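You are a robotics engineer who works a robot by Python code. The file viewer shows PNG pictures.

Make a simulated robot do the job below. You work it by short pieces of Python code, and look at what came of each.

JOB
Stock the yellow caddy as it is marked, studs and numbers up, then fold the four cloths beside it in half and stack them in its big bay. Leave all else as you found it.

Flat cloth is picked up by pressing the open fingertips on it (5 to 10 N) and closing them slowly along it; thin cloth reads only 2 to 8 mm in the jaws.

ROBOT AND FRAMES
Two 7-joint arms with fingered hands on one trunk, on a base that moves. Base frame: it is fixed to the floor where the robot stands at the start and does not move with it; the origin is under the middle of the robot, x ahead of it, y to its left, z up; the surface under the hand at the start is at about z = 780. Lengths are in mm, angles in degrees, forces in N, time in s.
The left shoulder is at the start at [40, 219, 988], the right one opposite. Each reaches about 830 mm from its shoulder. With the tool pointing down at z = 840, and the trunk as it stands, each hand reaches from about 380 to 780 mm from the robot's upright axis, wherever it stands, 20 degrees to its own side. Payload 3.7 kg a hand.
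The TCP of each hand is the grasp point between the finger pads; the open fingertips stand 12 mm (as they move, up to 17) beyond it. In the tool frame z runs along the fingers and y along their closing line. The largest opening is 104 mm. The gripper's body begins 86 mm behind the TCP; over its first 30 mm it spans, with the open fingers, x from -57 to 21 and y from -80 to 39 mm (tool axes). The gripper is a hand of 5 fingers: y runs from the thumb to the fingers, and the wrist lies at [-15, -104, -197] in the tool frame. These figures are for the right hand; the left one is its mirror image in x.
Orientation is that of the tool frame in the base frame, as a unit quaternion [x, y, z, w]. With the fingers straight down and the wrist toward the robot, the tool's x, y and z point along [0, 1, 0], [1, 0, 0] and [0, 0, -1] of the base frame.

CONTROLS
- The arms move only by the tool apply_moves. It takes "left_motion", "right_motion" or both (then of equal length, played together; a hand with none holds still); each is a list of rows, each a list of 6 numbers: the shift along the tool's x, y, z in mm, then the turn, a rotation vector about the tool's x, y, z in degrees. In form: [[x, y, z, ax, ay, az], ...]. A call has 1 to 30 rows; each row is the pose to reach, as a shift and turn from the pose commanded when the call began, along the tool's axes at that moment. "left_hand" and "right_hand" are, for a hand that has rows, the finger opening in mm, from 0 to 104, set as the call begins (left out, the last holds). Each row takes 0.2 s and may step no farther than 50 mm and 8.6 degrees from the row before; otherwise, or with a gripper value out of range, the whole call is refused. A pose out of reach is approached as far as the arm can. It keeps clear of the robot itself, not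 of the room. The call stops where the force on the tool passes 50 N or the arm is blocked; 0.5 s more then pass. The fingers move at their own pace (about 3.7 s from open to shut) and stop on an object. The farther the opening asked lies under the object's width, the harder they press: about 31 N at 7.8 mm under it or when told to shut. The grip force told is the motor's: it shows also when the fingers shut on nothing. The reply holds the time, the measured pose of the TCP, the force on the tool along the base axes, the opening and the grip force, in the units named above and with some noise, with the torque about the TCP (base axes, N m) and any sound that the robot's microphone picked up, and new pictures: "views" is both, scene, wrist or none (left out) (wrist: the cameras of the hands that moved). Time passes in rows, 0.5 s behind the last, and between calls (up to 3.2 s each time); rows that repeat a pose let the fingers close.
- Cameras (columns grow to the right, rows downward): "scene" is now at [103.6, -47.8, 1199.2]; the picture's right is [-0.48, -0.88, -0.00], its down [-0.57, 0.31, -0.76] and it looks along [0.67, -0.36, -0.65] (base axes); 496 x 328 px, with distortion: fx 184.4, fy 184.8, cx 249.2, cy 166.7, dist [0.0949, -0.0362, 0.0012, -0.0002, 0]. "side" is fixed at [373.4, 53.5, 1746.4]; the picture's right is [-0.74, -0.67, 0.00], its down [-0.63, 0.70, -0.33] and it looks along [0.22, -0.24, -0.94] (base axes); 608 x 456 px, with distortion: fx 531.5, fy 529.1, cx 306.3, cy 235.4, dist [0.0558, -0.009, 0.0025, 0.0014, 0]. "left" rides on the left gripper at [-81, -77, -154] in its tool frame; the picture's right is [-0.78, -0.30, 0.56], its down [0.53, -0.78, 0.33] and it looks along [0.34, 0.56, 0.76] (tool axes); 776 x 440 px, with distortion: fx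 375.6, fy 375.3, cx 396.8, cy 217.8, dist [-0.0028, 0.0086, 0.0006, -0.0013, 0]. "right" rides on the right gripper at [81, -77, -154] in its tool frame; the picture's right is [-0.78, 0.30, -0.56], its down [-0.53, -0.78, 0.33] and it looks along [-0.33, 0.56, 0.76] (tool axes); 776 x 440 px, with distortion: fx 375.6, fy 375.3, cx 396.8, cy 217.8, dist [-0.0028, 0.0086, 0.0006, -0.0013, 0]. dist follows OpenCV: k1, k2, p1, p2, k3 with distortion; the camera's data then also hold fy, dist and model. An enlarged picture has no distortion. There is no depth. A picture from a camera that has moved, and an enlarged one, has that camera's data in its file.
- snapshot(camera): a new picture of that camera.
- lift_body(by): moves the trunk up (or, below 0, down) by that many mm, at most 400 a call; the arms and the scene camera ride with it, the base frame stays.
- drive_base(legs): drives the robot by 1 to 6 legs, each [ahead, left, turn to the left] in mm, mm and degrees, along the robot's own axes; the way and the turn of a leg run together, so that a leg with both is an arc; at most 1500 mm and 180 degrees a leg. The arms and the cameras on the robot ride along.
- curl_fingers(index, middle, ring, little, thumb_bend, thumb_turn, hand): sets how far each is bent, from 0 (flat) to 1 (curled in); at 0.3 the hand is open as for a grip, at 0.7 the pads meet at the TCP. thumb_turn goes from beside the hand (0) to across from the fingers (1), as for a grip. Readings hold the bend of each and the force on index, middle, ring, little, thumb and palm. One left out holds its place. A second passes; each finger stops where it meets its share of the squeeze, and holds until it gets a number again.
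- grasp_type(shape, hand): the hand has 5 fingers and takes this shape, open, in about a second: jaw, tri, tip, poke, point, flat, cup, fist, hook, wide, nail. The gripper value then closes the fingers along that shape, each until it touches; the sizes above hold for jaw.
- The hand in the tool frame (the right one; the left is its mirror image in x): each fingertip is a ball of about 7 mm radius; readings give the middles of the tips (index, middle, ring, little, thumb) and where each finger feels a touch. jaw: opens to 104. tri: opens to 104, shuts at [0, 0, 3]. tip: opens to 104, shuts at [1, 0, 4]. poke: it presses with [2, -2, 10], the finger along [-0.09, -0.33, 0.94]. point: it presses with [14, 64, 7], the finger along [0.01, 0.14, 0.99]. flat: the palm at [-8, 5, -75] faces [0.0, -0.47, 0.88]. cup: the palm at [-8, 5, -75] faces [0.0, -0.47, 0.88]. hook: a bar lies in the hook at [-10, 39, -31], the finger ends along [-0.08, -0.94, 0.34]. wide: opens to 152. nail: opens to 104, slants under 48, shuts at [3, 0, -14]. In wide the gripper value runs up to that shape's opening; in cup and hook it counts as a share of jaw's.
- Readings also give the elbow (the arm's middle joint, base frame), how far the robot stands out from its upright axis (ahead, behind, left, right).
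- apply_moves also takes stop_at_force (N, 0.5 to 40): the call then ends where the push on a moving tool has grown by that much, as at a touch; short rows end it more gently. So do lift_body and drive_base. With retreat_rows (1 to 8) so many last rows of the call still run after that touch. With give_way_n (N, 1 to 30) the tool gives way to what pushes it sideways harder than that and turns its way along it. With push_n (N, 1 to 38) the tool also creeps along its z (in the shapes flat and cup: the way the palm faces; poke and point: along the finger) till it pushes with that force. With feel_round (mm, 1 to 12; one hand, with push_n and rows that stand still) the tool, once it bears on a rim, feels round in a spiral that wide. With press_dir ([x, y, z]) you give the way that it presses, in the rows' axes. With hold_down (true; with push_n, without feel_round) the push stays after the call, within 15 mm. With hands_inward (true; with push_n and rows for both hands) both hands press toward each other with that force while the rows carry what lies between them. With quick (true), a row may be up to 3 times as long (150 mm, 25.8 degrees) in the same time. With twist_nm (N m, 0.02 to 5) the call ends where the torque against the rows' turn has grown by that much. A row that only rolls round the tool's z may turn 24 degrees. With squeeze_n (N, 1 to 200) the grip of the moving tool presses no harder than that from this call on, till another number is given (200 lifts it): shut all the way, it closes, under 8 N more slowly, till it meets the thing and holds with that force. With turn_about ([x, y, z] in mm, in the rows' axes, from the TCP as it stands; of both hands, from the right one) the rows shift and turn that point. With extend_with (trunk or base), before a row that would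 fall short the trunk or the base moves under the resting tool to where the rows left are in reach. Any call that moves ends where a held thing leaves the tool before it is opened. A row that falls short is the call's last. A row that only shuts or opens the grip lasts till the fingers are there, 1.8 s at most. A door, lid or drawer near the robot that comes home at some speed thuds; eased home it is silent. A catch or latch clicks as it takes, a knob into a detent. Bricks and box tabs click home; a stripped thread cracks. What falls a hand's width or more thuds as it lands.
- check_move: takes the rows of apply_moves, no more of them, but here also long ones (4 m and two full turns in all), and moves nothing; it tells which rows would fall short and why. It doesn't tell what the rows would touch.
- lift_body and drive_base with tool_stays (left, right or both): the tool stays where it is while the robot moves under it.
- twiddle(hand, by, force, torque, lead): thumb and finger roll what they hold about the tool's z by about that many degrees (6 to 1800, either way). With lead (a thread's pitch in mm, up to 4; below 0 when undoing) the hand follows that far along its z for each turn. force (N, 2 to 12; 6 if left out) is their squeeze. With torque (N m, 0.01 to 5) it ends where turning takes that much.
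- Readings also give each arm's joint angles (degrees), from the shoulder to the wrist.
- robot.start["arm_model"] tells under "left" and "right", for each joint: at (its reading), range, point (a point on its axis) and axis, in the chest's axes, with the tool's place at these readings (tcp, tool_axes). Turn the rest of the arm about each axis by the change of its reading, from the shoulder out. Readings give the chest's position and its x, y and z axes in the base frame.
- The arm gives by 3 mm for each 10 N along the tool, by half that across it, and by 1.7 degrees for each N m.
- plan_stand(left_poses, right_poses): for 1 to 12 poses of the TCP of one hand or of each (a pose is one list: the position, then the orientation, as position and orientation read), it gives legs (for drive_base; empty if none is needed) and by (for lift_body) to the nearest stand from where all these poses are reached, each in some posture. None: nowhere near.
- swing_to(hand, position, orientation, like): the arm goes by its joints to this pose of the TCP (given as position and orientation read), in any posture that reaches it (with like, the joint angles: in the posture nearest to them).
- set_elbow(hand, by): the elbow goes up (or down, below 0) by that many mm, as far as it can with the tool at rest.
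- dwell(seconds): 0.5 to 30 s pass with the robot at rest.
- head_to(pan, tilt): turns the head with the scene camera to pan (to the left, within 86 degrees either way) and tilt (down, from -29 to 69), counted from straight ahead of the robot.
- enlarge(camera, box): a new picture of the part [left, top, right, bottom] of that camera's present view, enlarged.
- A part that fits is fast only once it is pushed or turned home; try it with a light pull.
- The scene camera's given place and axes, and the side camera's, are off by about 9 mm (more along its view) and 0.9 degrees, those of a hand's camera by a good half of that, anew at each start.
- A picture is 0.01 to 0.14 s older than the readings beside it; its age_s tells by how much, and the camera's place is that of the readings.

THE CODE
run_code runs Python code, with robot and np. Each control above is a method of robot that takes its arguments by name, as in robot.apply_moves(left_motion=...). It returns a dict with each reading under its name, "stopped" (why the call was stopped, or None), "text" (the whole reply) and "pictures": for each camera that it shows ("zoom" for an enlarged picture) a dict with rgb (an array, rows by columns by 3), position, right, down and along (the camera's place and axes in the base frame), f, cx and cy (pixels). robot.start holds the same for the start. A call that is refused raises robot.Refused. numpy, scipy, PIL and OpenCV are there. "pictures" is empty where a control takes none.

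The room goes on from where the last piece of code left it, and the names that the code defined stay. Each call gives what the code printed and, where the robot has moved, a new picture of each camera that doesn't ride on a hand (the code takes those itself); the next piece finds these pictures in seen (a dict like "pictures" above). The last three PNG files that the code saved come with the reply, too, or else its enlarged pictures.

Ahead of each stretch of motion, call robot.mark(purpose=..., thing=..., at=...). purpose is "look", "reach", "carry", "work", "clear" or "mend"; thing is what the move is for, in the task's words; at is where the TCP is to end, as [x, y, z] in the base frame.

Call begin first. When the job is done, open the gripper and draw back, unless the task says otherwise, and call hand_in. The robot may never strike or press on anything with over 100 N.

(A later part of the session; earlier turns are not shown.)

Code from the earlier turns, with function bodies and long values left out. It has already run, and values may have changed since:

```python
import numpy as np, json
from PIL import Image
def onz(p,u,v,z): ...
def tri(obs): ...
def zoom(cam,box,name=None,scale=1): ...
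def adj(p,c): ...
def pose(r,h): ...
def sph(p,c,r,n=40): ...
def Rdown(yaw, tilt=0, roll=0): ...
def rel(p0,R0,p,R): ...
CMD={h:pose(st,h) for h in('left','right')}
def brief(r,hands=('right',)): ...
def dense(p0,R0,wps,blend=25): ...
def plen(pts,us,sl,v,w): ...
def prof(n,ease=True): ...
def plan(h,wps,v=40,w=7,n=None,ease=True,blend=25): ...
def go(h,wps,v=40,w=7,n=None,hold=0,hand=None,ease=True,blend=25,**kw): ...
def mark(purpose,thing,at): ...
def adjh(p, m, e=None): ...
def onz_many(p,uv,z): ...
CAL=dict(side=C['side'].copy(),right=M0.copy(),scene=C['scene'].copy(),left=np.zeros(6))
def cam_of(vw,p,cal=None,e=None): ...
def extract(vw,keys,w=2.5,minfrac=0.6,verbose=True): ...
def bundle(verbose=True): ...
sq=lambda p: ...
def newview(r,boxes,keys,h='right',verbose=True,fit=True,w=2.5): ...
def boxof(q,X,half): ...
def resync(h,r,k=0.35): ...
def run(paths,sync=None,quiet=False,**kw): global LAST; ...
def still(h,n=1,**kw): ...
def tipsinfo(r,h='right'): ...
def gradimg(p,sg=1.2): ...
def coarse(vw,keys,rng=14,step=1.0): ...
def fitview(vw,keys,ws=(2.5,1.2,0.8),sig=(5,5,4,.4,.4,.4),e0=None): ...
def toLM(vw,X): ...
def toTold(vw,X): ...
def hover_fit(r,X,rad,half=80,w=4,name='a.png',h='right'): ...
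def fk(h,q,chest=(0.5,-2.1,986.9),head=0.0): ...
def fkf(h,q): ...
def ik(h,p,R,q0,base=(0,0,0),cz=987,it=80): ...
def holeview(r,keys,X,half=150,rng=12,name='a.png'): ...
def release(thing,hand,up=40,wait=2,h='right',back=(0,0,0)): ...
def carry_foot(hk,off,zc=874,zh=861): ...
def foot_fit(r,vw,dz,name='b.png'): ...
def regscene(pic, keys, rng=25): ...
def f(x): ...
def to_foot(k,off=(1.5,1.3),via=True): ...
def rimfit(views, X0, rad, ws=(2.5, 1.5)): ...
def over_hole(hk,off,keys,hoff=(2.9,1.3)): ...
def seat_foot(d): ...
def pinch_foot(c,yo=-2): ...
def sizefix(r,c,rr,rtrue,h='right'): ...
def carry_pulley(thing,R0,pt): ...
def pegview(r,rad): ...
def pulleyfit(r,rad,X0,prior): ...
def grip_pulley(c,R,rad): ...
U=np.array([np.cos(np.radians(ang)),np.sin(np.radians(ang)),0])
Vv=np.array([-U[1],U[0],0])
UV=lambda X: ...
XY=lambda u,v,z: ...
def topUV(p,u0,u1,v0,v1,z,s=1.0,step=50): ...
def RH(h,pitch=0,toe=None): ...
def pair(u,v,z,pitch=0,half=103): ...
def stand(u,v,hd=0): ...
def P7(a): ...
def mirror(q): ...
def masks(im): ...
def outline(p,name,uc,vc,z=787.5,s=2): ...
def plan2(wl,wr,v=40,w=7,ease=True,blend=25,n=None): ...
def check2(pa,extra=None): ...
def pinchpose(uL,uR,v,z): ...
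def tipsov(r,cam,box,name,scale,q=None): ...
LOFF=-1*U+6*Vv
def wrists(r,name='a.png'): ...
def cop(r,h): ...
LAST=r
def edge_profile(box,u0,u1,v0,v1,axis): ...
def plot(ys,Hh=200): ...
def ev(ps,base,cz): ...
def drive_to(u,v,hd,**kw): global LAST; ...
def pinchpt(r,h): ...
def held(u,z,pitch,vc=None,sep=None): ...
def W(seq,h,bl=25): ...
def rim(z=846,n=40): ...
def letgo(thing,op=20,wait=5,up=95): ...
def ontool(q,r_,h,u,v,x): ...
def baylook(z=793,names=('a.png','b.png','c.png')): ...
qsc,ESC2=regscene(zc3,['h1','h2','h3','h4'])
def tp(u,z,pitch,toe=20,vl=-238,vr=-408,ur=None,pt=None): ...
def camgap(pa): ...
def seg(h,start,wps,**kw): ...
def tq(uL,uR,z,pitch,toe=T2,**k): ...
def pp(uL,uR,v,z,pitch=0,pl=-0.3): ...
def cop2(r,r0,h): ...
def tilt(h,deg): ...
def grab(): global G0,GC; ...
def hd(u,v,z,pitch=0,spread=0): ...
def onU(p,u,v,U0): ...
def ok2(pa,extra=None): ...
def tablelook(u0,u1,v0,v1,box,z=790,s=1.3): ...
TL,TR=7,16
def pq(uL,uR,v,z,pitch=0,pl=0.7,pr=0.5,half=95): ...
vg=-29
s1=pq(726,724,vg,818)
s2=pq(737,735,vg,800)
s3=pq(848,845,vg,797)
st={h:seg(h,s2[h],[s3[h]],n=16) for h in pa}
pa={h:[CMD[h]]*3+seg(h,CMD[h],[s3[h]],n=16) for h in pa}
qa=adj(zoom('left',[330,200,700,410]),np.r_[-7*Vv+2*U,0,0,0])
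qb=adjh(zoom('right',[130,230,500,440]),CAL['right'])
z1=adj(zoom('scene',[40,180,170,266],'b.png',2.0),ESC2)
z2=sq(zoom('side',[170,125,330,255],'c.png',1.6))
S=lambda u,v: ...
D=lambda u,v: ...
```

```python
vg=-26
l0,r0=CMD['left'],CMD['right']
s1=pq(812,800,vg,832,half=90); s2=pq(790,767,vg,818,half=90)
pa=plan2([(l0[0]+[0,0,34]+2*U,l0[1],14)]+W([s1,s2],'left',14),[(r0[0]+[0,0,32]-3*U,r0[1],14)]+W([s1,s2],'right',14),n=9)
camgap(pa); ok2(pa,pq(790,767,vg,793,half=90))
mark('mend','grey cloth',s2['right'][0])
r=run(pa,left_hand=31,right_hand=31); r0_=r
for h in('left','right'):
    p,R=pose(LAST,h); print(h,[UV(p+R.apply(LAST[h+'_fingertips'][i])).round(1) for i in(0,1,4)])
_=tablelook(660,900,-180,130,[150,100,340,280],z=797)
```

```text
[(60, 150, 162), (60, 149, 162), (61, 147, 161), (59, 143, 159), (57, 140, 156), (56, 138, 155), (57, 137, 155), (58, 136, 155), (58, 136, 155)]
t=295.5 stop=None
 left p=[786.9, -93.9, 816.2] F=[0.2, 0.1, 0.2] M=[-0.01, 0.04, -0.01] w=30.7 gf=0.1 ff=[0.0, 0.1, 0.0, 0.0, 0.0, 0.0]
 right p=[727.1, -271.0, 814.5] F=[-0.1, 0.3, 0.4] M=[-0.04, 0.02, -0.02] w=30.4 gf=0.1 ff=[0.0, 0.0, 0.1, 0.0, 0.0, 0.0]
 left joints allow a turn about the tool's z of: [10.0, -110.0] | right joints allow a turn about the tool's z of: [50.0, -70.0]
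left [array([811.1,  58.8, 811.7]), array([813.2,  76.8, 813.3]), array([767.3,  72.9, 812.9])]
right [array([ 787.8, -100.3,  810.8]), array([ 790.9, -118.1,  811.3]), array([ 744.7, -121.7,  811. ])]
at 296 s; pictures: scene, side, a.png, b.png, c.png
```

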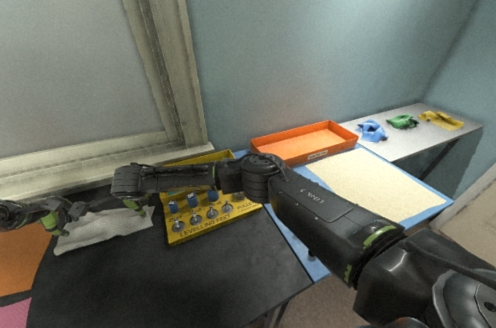

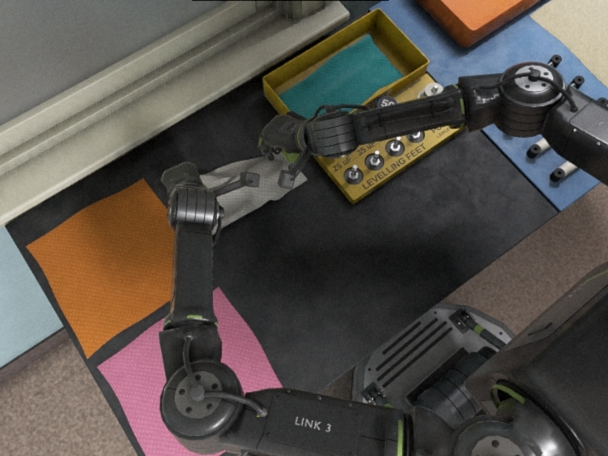

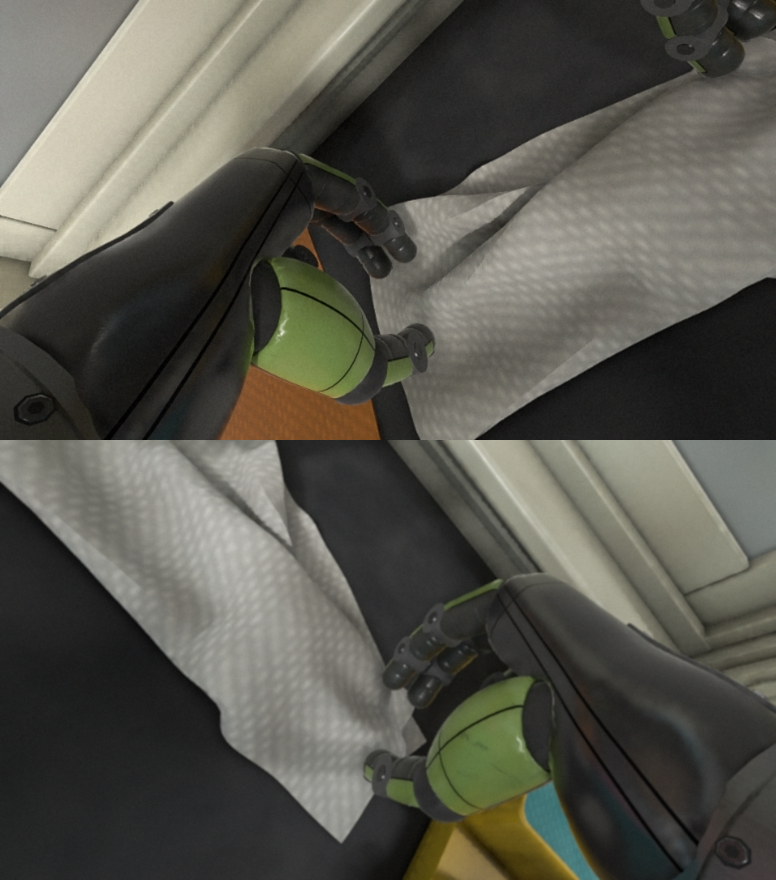

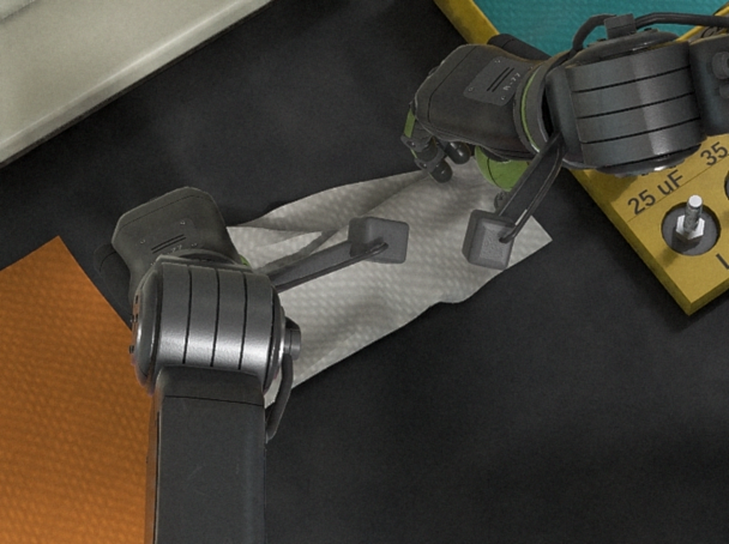

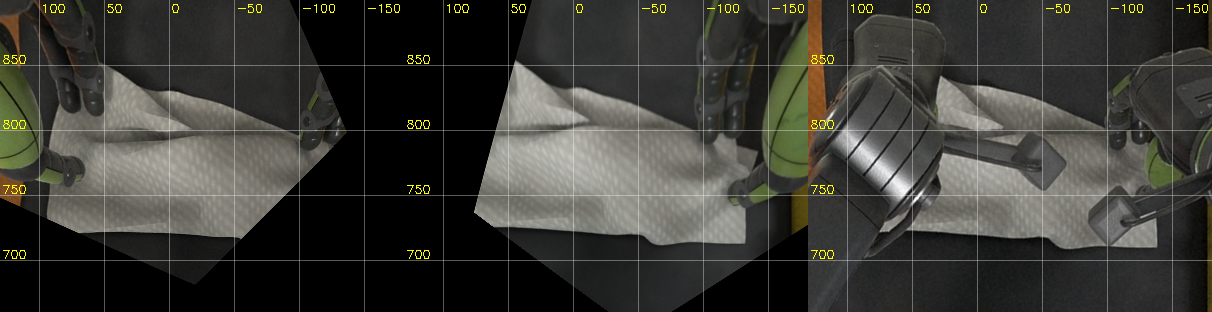

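```python
a=zoom('right',[200,250,450,410]); b=zoom('left',[370,290,620,440])
Image.fromarray(np.vstack([a['rgb'],b['rgb']])).save('a.png')
z1=adj(zoom('scene',[100,195,165,238],'b.png',2.0),ESC2)
z1=adj(zoom('scene',[45,205,125,258],'c.png',2.0),ESC2)
```

```text
at 296 s; pictures: a.png, b.png, c.png
```

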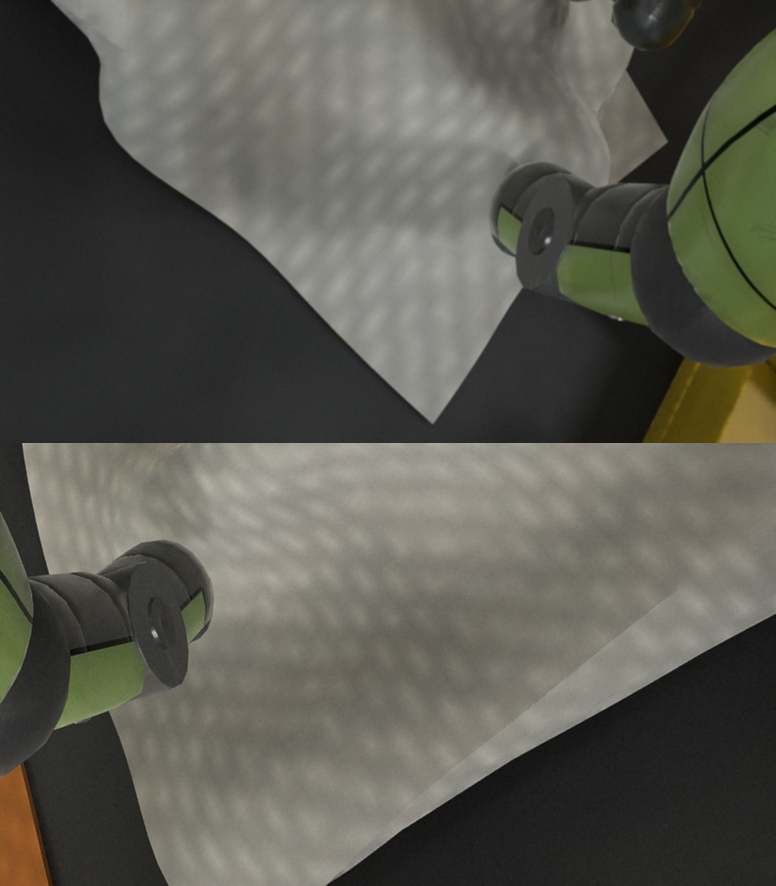

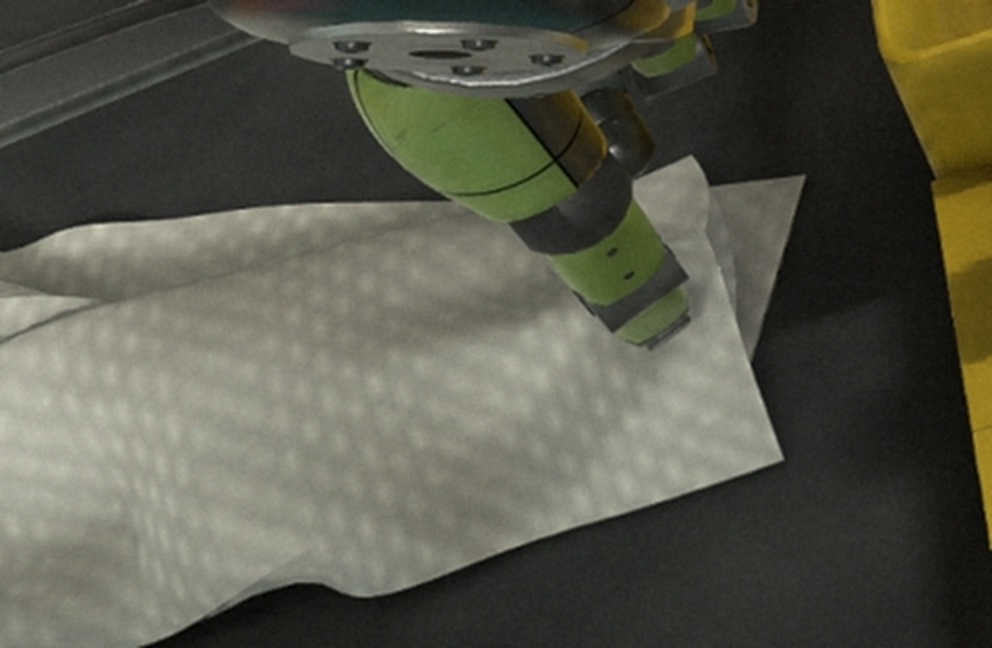

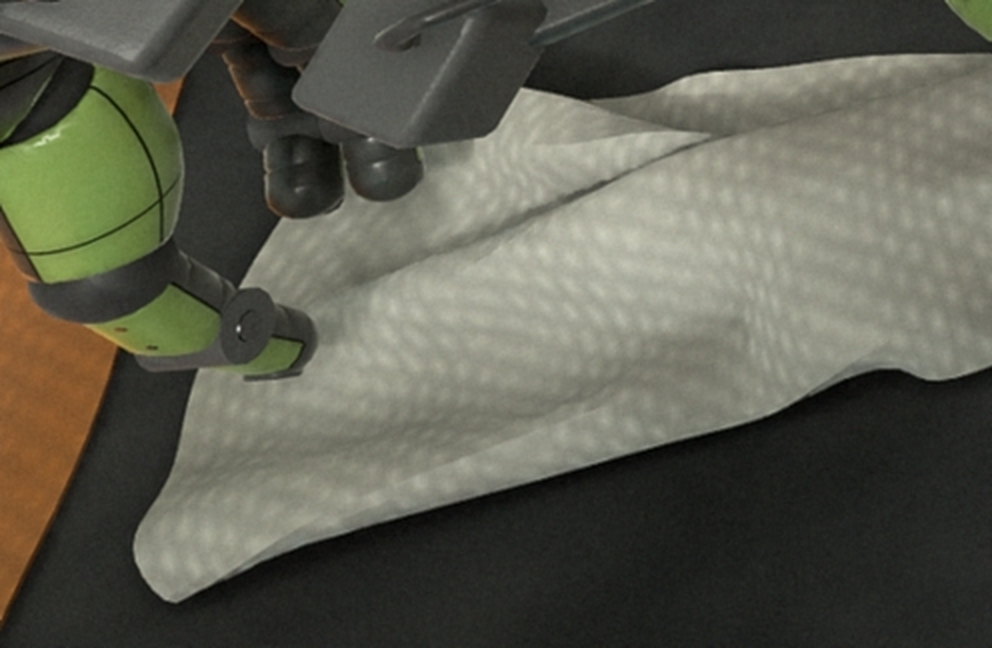

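```python
vg=-24.5
s1=pq(770,760,vg,824,half=90); s2=pq(735,748,vg,823,half=90); s3=pq(725,744,vg,813,half=90)
pa=plan2(W([s1,s2,s3],'left',10),W([s1,s2,s3],'right',10),n=7)
camgap(pa); ok2(pa,pq(725,744,vg,793,half=90))
mark('mend','grey cloth',s3['right'][0])
r=run(pa); r0_=r
for h in('left','right'):
    p,R=pose(LAST,h); print(h,[UV(p+R.apply(LAST[h+'_fingertips'][i])).round(1) for i in(0,1,4)])
_=tablelook(660,900,-180,130,[150,100,340,280],z=793)
```

```text
[(58, 138, 156), (54, 139, 155), (51, 141, 154), (50, 144, 151), (50, 148, 148), (50, 150, 146), (51, 151, 146)]
t=297.2 stop=None
 left p=[723.0, -78.4, 812.5] F=[0.5, 0.3, -0.1] M=[-0.05, 0.07, -0.03] w=30.7 gf=0.0 ff=[0.0, 0.0, 0.0, 0.0, 0.0, 0.1]
 right p=[706.5, -263.6, 814.0] F=[-0.3, -0.1, 0.4] M=[0.01, 0.0, 0.01] w=30.4 gf=0.1 ff=[0.1, 0.0, 0.1, 0.1, 0.0, 0.0]
 left joints allow a turn about the tool's z of: [10.0, -150.0] | right joints allow a turn about the tool's z of: [60.0, -80.0]
left [array([745.4,  60.9, 808. ]), array([747.4,  78.8, 809.6]), array([701.6,  74.9, 809.2])]
right [array([766.1, -97.3, 810.2]), array([ 769.2, -115.1,  810.8]), array([ 723. , -118.7,  810.5])]
at 297 s; pictures: scene, side, a.png, b.png, c.png
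```

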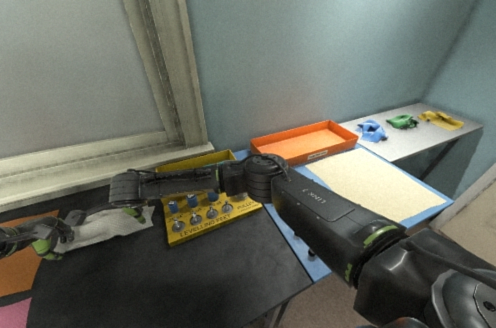

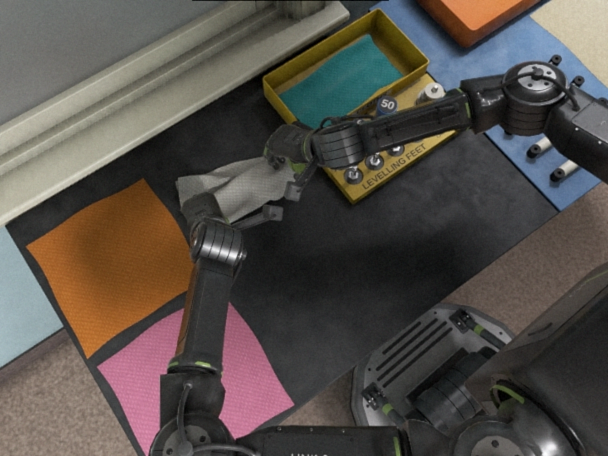

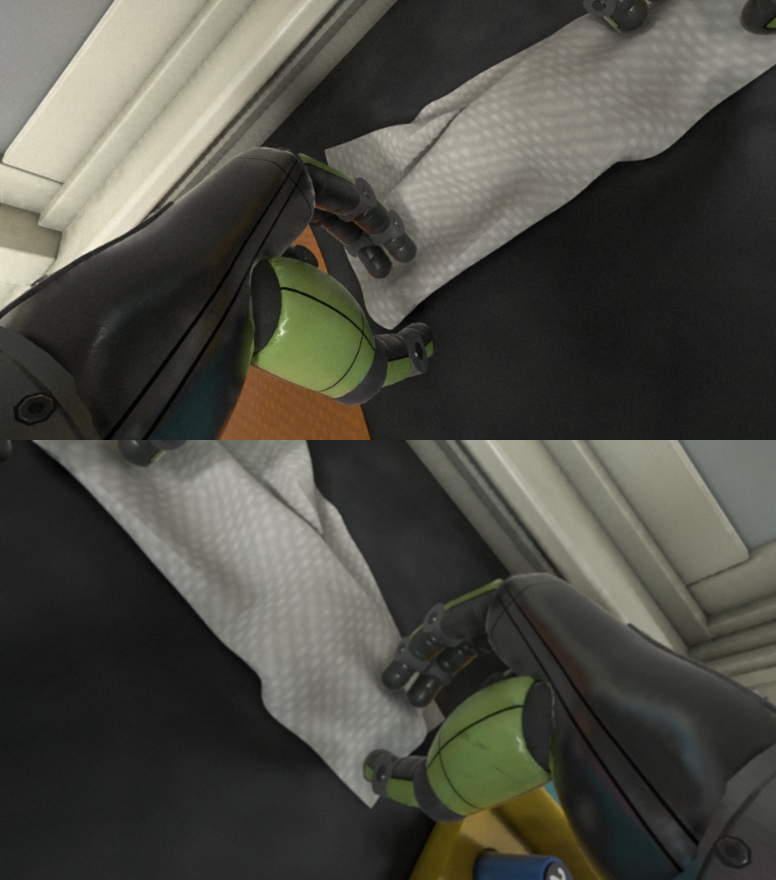

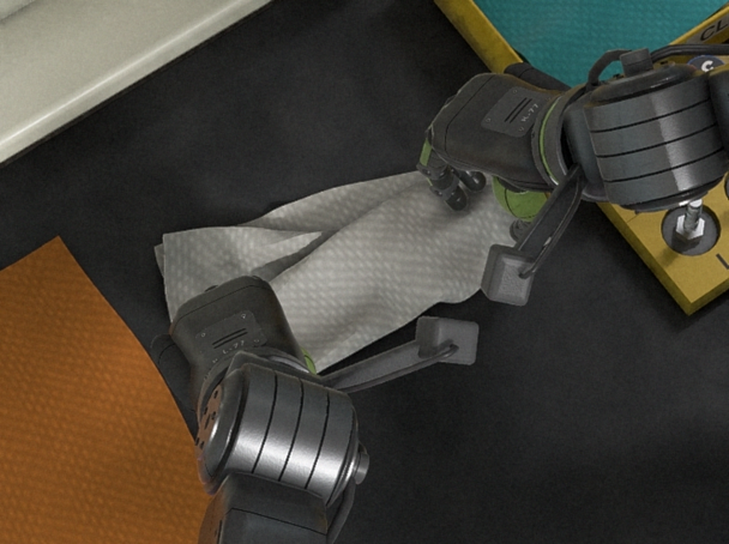

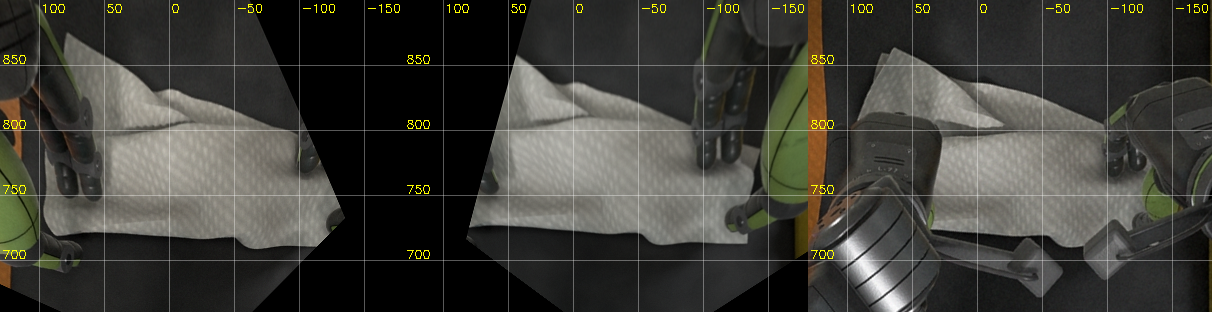

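```python
g=pq(725,745,vg,800,half=90,pl=1.5,pr=4)
pa={h:seg(h,CMD[h],[g[h]],n=3)+[g[h]]*4 for h in g}
mark('mend','grey cloth',g['right'][0])
r=run(pa,push_n=4)
for h in g: cop2(r,r0_,h)
```

```text
t=298.8 stop=None
 left p=[724.1, -79.7, 794.2] F=[0.4, 0.3, 3.7] M=[-0.05, 0.03, -0.02] w=32.3 gf=0.0 ff=[0.0, 0.0, 0.1, 0.0, 2.0, 0.0]
 right p=[706.5, -263.5, 796.9] F=[-0.7, -0.3, 4.6] M=[0.0, 0.16, 0.01] w=30.7 gf=0.1 ff=[0.0, 0.0, 0.0, 0.0, 0.0, 0.0]
 left joints allow a turn about the tool's z of: [20.0, -150.0] | right joints allow a turn about the tool's z of: [60.0, -80.0]
left F [-0.1 -0.   3.8] cop u,v [11.  2.] tips [[745.5, 59.3, 791.8], [747.4, 77.0, 790.8], [703.0, 73.7, 790.5]]
right F [-0.4 -0.3  4.2] cop u,v [-36.  -9.] tips [[766.2, -97.0, 794.3], [769.4, -114.8, 795.0], [723.2, -118.7, 792.2]]
at 299 s; pictures: scene, side
```

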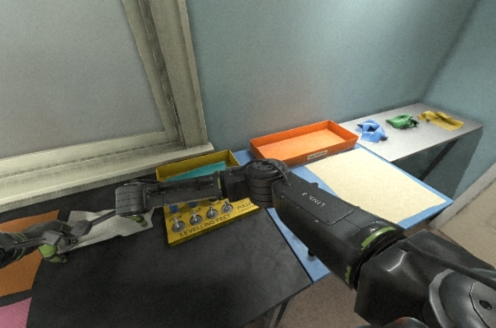

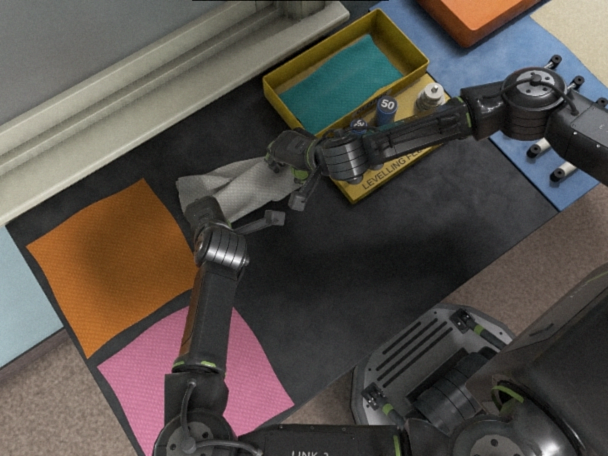

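```python
r=run({'left':[CMD['left']]*3,'right':[tilt('right',-2.0)]*3},push_n=4.5)
for h in g: cop2(r,r0_,h)
r=run({h:[CMD[h]]*8 for h in g},left_hand=0,right_hand=0,squeeze_n=18,push_n=4)
tipsinfo(r,'left'); tipsinfo(r,'right')
_=tablelook(660,900,-180,130,[150,100,340,280],z=793)
```

```text
t=299.9 stop=None
 left p=[724.4, -79.8, 794.7] F=[-0.1, 0.7, 5.3] M=[-0.02, 0.09, -0.03] w=28.1 gf=0.0 ff=[0.0, 0.1, 0.0, 0.1, 3.9, 0.0]
 right p=[706.7, -263.2, 796.0] F=[-0.1, -0.6, 3.0] M=[-0.03, -0.03, -0.02] w=32.3 gf=8.1 ff=[0.1, 0.0, 0.0, 0.1, 0.0, 0.0]
 left joints allow a turn about the tool's z of: [20.0, -150.0] | right joints allow a turn about the tool's z of: [60.0, -80.0]
left F [-0.7  0.3  5.4] cop u,v [-3.  4.] tips [[745.8, 60.6, 791.4], [747.7, 77.0, 791.3], [702.8, 74.0, 790.2]]
right F [ 0.3 -0.4  2.6] cop u,v [ 13. -11.] tips [[763.8, -97.9, 792.2], [769.7, -113.0, 793.9], [723.2, -118.4, 791.8]]
t=303.6 stop=None
 left p=[724.7, -80.3, 795.0] F=[1.6, -0.7, 3.3] M=[-0.05, -0.04, -0.03] w=0.0 gf=18.0 ff=[0.1, 0.0, 0.0, 0.0, 0.1, 0.0]
 right p=[707.6, -264.4, 796.7] F=[0.6, -0.7, 4.7] M=[-0.04, 0.0, -0.04] w=5.0 gf=17.5 ff=[0.0, 0.1, 0.0, 0.0, 0.0, 0.0]
 left joints allow a turn about the tool's z of: [20.0, -150.0] | right joints allow a turn about the tool's z of: [60.0, -80.0]
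  tips [[-10.7, -1.2, 4.0], [10.0, 1.9, 3.4], [0.3, 0.7, 2.7]]
  tips [[9.2, 8.8, 3.4], [-8.2, 6.8, 2.4], [1.8, -3.7, 1.2]]
at 305 s; pictures: scene, side, a.png, b.png, c.png
```

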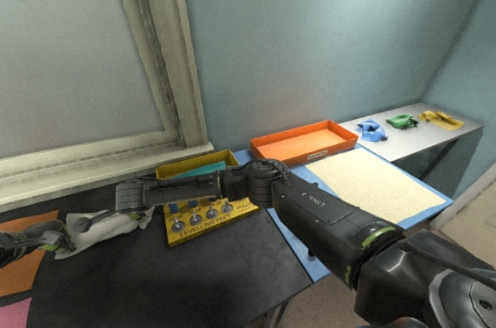

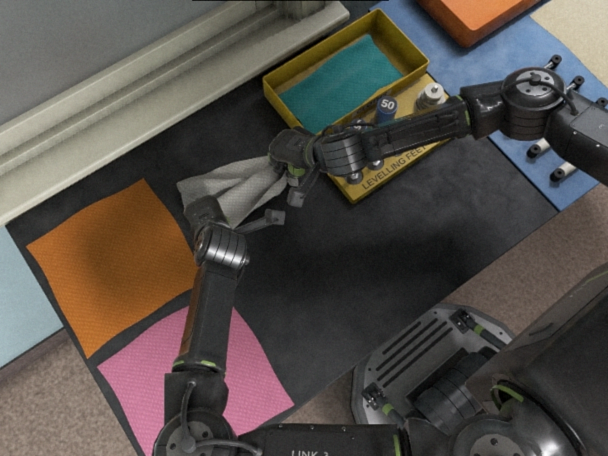

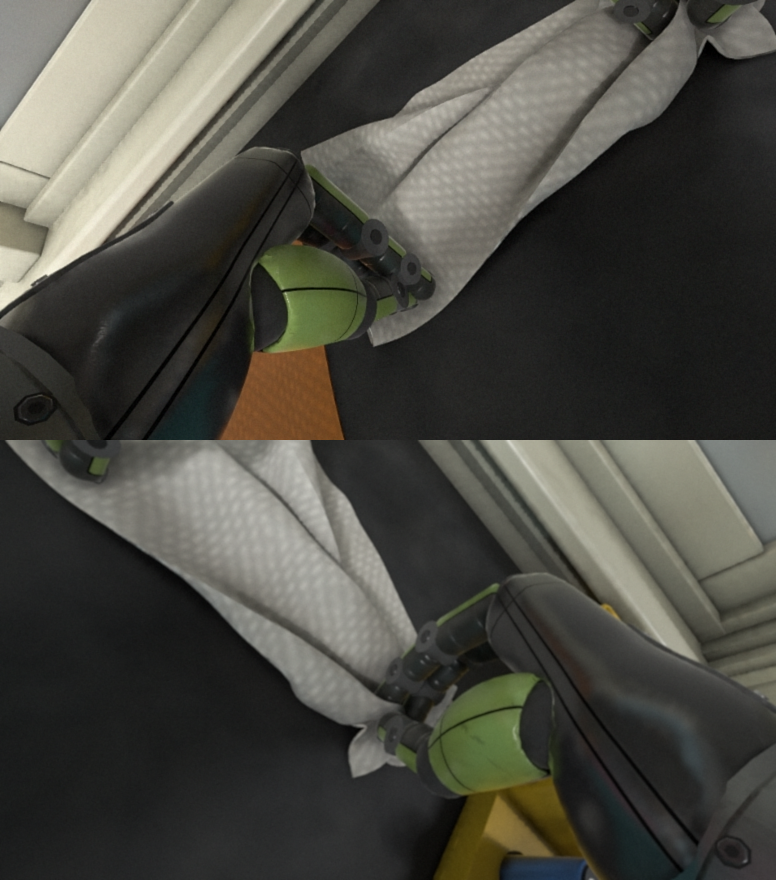

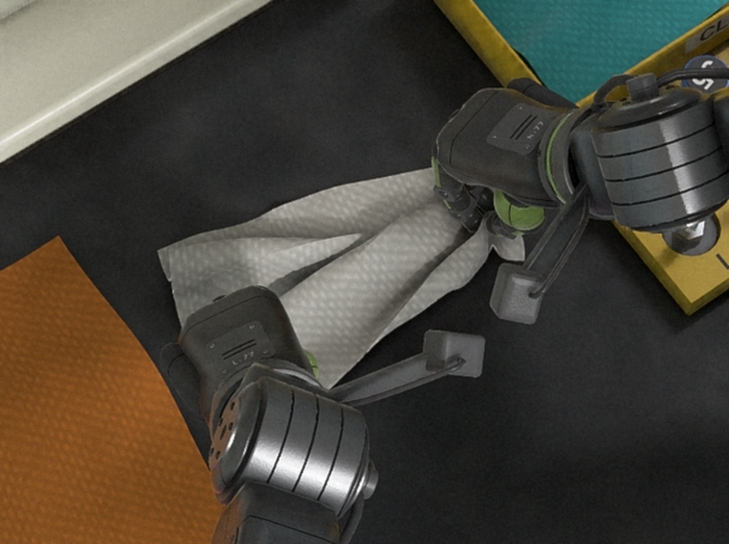

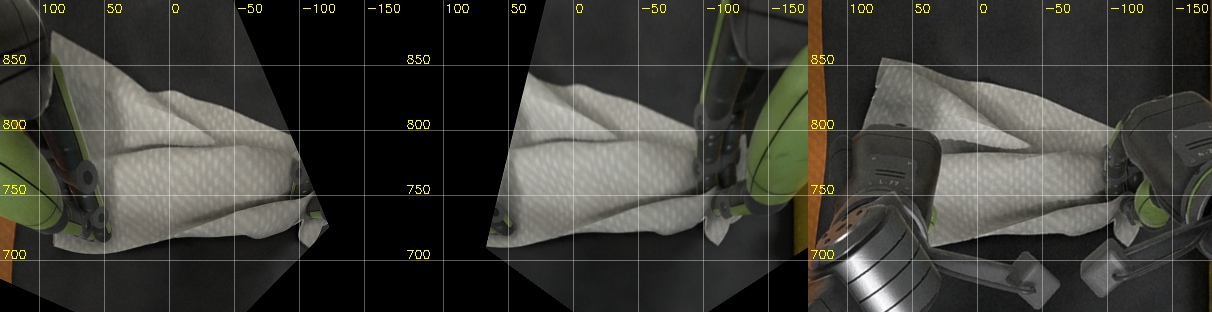

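```python
l0,r0=CMD['left'],CMD['right']
eL=(XY(712,70,842)+LOFF,RH('left',1,TL)); eR=(XY(735,-116,935),RH('right',2,TR))
pal=plan('left',[(l0[0]+[0,0,22],l0[1],10),eL],n=6); pal+=[pal[-1]]*6
par=[r0]*2+plan('right',[eR],n=10)
pa={'left':pal,'right':par}; camgap(pa); ok2(pa)
mark('mend','grey cloth',eR[0])
r=run(pa,left_hand=44)
_=tablelook(660,900,-180,130,[150,100,340,280],z=793)
z1=adj(zoom('scene',[30,160,180,259],'c.png',2.0),ESC2)
```

```text
[(51, 151, 146), (53, 153, 146), (56, 153, 147), (58, 156, 148), (58, 160, 150), (59, 160, 152), (63, 160, 155), (71, 162, 158), (82, 165, 159), (94, 170, 161), (104, 170, 164), (108, 168, 165)]
t=310.4 stop=None
 left p=[711.0, -71.1, 838.9] F=[0.3, 0.2, 0.0] M=[-0.03, 0.04, -0.01] w=44.6 gf=0.1 ff=[0.0, 0.0, 0.1, 0.0, 0.0, 0.0]
 right p=[694.3, -263.2, 932.8] F=[-0.1, 0.3, 0.3] M=[-0.05, 0.02, -0.02] w=4.6 gf=18.0 ff=[0.0, 0.1, 0.0, 0.1, 0.0, 0.0]
 left joints allow a turn about the tool's z of: [20.0, -170.0] | right joints allow a turn about the tool's z of: [70.0, -90.0]
at 311 s; pictures: scene, side, a.png, b.png, c.png
```

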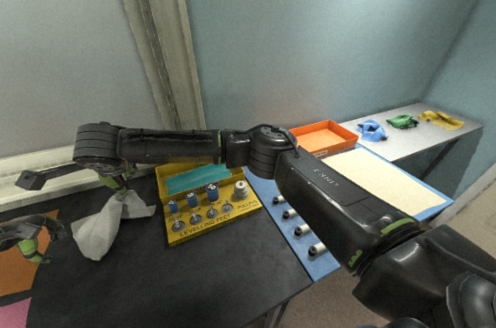

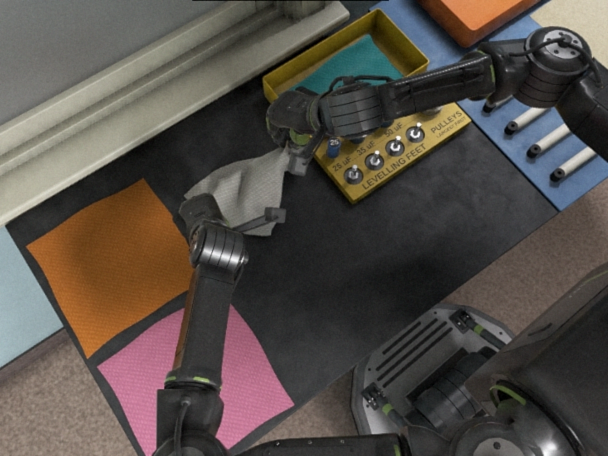

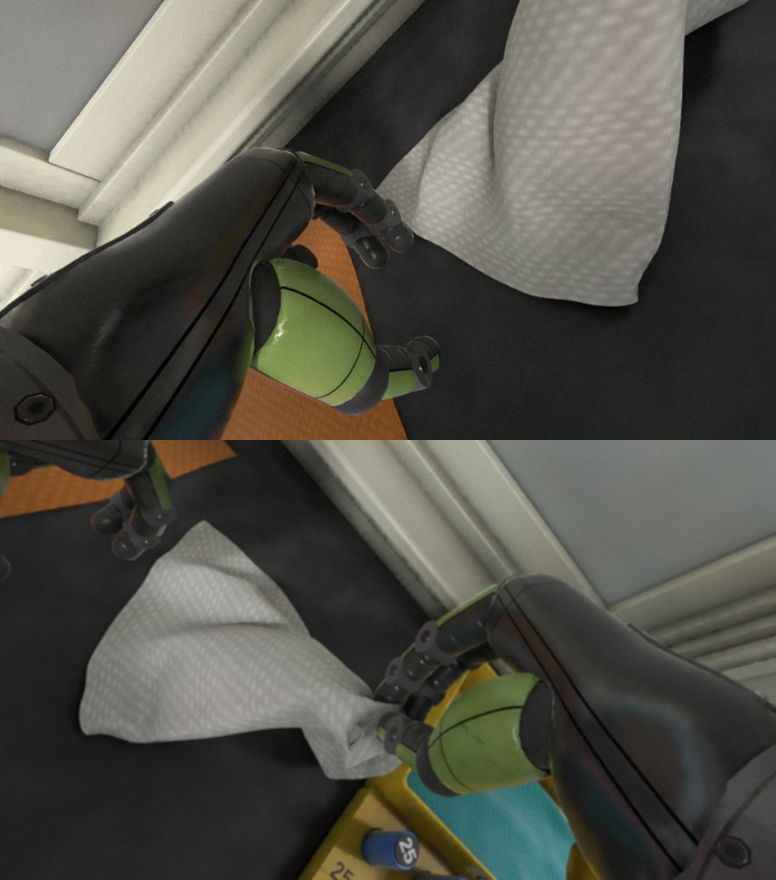

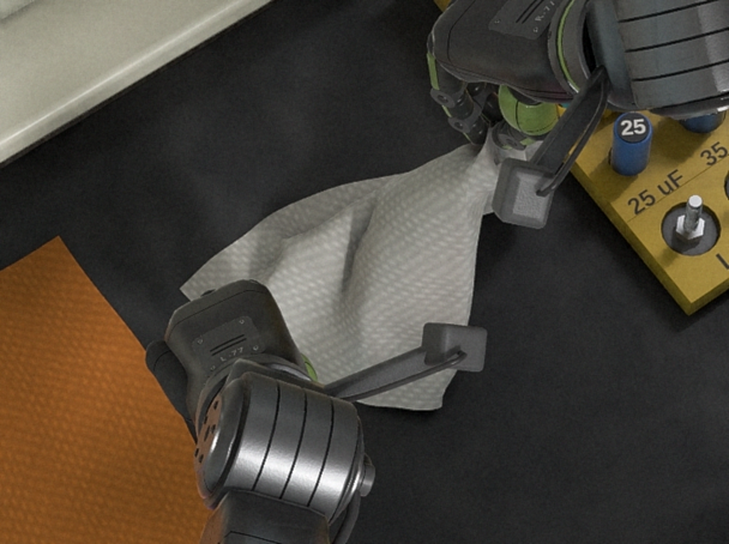

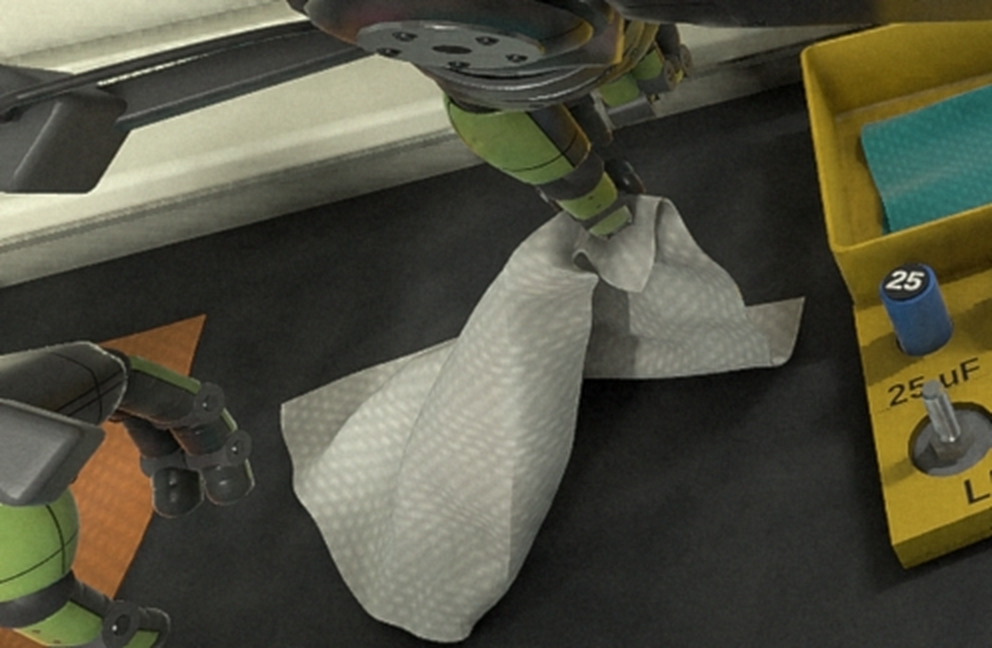

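```python
qL,qR,zsd=_
print(zsd['rgb'].shape)
S=lambda u,v:(z1,u/2,v/2); D=lambda u,v:(zsd,u/1.2,v/1.2)
X,res=tri([S(468,637),D(441,407),(qL,637,301),(qR,83,293)]); print(UV(X).round(1),res)
def curve3d(pA,ptsA,pB,ptsB):
    B=np.array(ptsB,float); B=np.vstack([np.linspace(B[i],B[i+1],25) for i in range(len(B)-1)]); out=[]
    for u,v in ptsA:
        c=[tri([(pA,u,v),(pB,*b)]) for b in B]; k=int(np.argmin([sum(x[1]) for x in c])); out.append(UV(c[k][0])); print((u,v),out[-1].round(1),c[k][1])
    return np.array(out)
nb=curve3d(z1,[(u/2,v/2) for u,v in[(490,610),(520,570),(550,515),(573,450),(585,370),(594,290)]],qR,[(83,293),(110,298),(150,303),(200,300),(250,295),(303,287)])
nb2=curve3d(z1,[(u/2,v/2) for u,v in[(490,610),(520,570),(550,515),(573,450)]],qL,[(637,301),(641,272),(660,245),(668,200),(680,130),(686,40),(688,0)])
a=zoom('left',[480,140,740,330]); b=zoom('right',[60,150,320,340]); Image.fromarray(np.vstack([a['rgb'],b['rgb']])).save('a.png')
```

```text
(454, 608, 3)
[659.8 -13.2 792. ] [2.8, 1.9, 1.3, 4.6]
(245.0, 305.0) [669.8 -22.7 790.5] [0.0, 0.0]
(260.0, 285.0) [677.6 -36.5 799. ] [0.1, 0.1]
(275.0, 257.5) [691.  -51.9 810.8] [0.2, 0.2]
(286.5, 225.0) [704.  -67.5 830.9] [0.1, 0.1]
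(292.5, 185.0) [716.5 -83.5 862.7] [0.3, 0.3]
(297.0, 145.0) [721.3 -93.7 893.7] [8.3, 8.3]
(245.0, 305.0) [667.9 -23.9 793.1] [0.1, 0.1]
(260.0, 285.0) [673.6 -39.  804.5] [0.0, 0.0]
(275.0, 257.5) [685.8 -54.6 817.5] [0.2, 0.2]
(286.5, 225.0) [698.7 -70.1 837.1] [0.1, 0.1]
at 311 s; pictures: a.png
```

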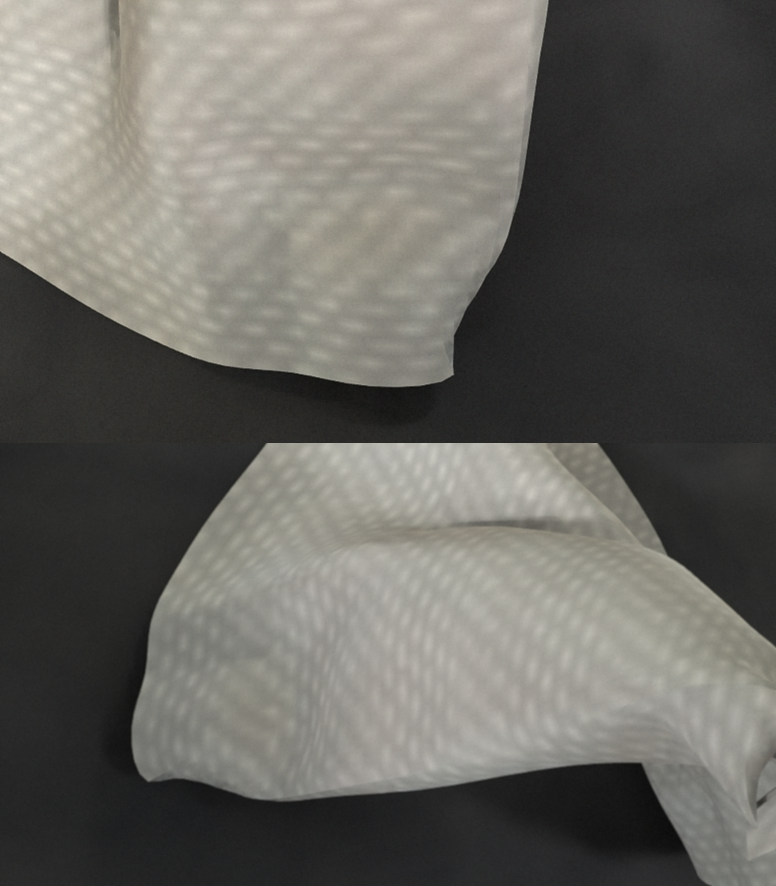

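```python
l0,r0=CMD['left'],CMD['right']
eL=(XY(790,62,862)+LOFF,RH('left',1,TL)); eR=(XY(588,-122,806),RH('right',0,TR))
pal=plan('left',[(l0[0]+[0,0,22]+15*U,l0[1],15),eL],n=8); pal+=[pal[-1]]*6
par=plan('right',[(XY(650,-120,880),RH('right',1,TR),30),eR],n=14)
pa={'left':pal,'right':par}; camgap(pa); ok2(pa)
mark('mend','grey cloth',eR[0])
r=run(pa,left_hand=31)
_=tablelook(540,900,-200,130,[150,100,360,320],z=790,s=1.2)
```

```text
[(101, 163, 161), (90, 154, 158), (87, 142, 158), (98, 132, 163), (115, 128, 173), (136, 130, 187), (154, 136, 200), (168, 145, 212), (178, 154, 222), (188, 164, 232), (199, 175, 242), (210, 186, 253), (218, 194, 261), (222, 198, 265)]
t=314.4 stop=None
 left p=[786.0, -95.7, 862.1] F=[0.3, 0.4, 0.0] M=[-0.06, 0.04, -0.02] w=30.0 gf=0.0 ff=[0.0, 0.1, 0.0, 0.0, 0.1, 0.0]
 right p=[550.3, -240.2, 805.9] F=[0.2, 0.2, 0.1] M=[-0.03, 0.01, -0.01] w=4.6 gf=18.2 ff=[0.1, 0.1, 0.0, 0.0, 0.0, 0.1]
 left joints allow a turn about the tool's z of: [10.0, -110.0] | right joints allow a turn about the tool's z of: [110.0, -190.0]
at 315 s; pictures: scene, side, a.png, b.png, c.png
```

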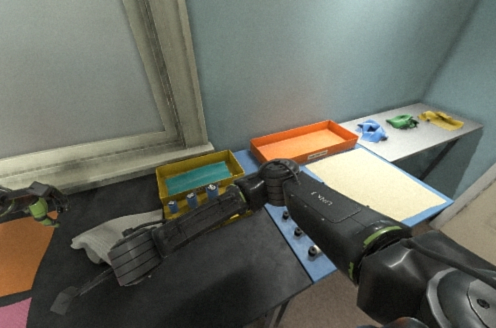

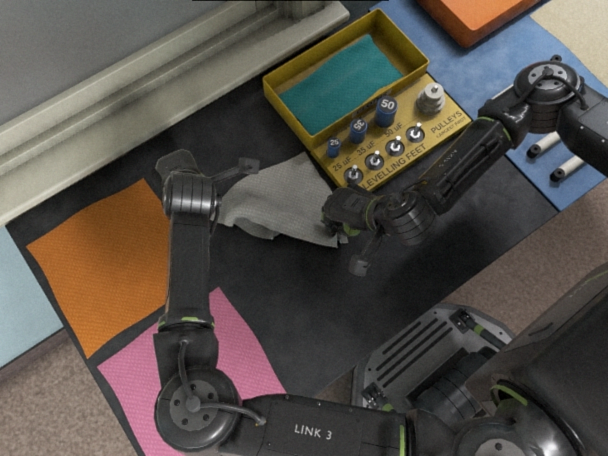

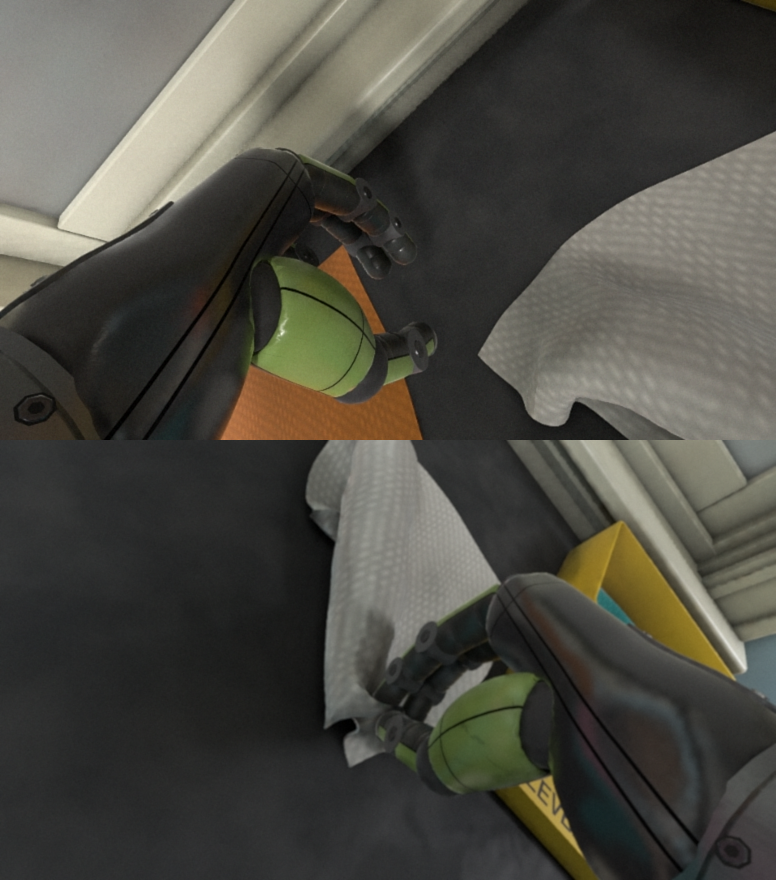

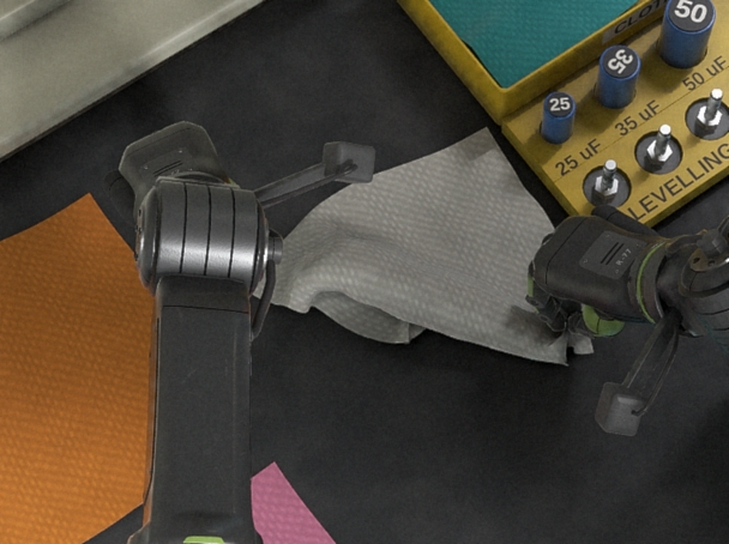

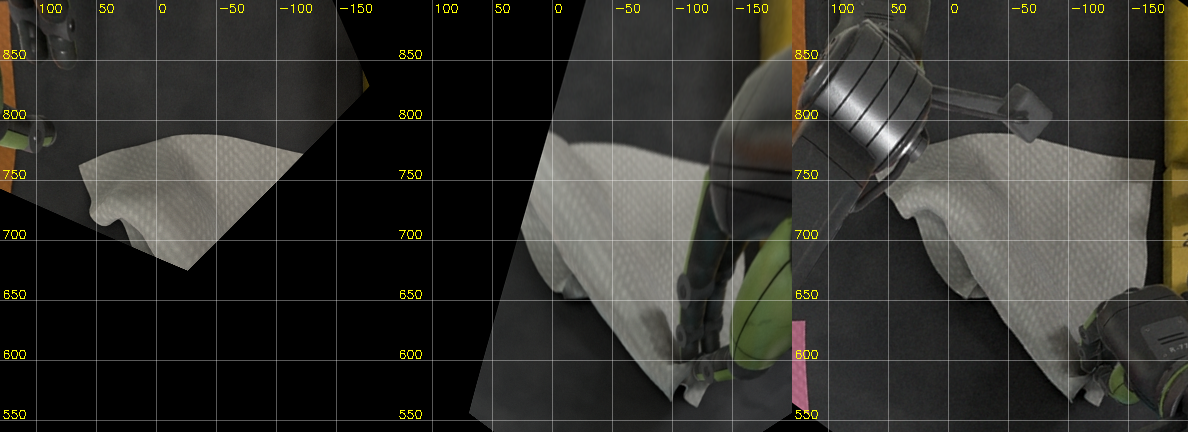

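```python
l0,r0=CMD['left'],CMD['right']
eL=(XY(743,30,824)+LOFF,RH('left',0.7,2)); eR=(XY(600,-138,862),RH('right',0,TR))
pal=plan('left',[(XY(752,36,848)+LOFF,eL[1],15),eL],n=8); pal+=[pal[-1]]*1
par=[r0]*3+plan('right',[(r0[0]+[0,0,30],r0[1],15),eR],n=6)
pa={'left':pal,'right':par}; camgap(pa); ok2(pa)
mark('mend','grey cloth',eL[0])
r=run(pa,right_hand=31); r0_=r
for h in('left','right'):
    p,R=pose(LAST,h); print(h,[UV(p+R.apply(LAST[h+'_fingertips'][i])).round(1) for i in(0,1,4)])
qL,qR,zsd=tablelook(640,840,-200,100,[150,100,360,320],z=790,s=1.3)
z1=adj(zoom('scene',[55,195,175,274],'b.png',2.0),ESC2)
```

```text
[(219, 194, 260), (211, 185, 249), (201, 174, 236), (191, 160, 221), (180, 142, 204), (172, 126, 192), (167, 119, 187), (165, 115, 185), (165, 113, 185)]
t=317.1 stop=None
 left p=[733.5, -117.3, 824.1] F=[0.2, 0.8, 0.0] M=[-0.1, 0.04, -0.04] w=30.0 gf=0.0 ff=[0.0, 0.0, 0.1, 0.0, 0.0, 0.0]
 right p=[559.4, -258.9, 862.5] F=[-0.1, -0.1, 0.1] M=[0.02, -0.01, 0.0] w=30.0 gf=0.1 ff=[0.1, 0.1, 0.0, 0.1, 0.1, 0.1]
 left joints allow a turn about the tool's z of: [20.0, -130.0] | right joints allow a turn about the tool's z of: [110.0, -220.0]
left [array([763.8,  27.8, 820.7]), array([764.8,  44.5, 820.4]), array([719. ,  37.4, 821.1])]
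right [array([ 620.8, -123. ,  858. ]), array([ 624.9, -140.4,  858.1]), array([ 577.3, -144.7,  859.6])]
at 317 s; pictures: scene, side, a.png, c.png, b.png
```

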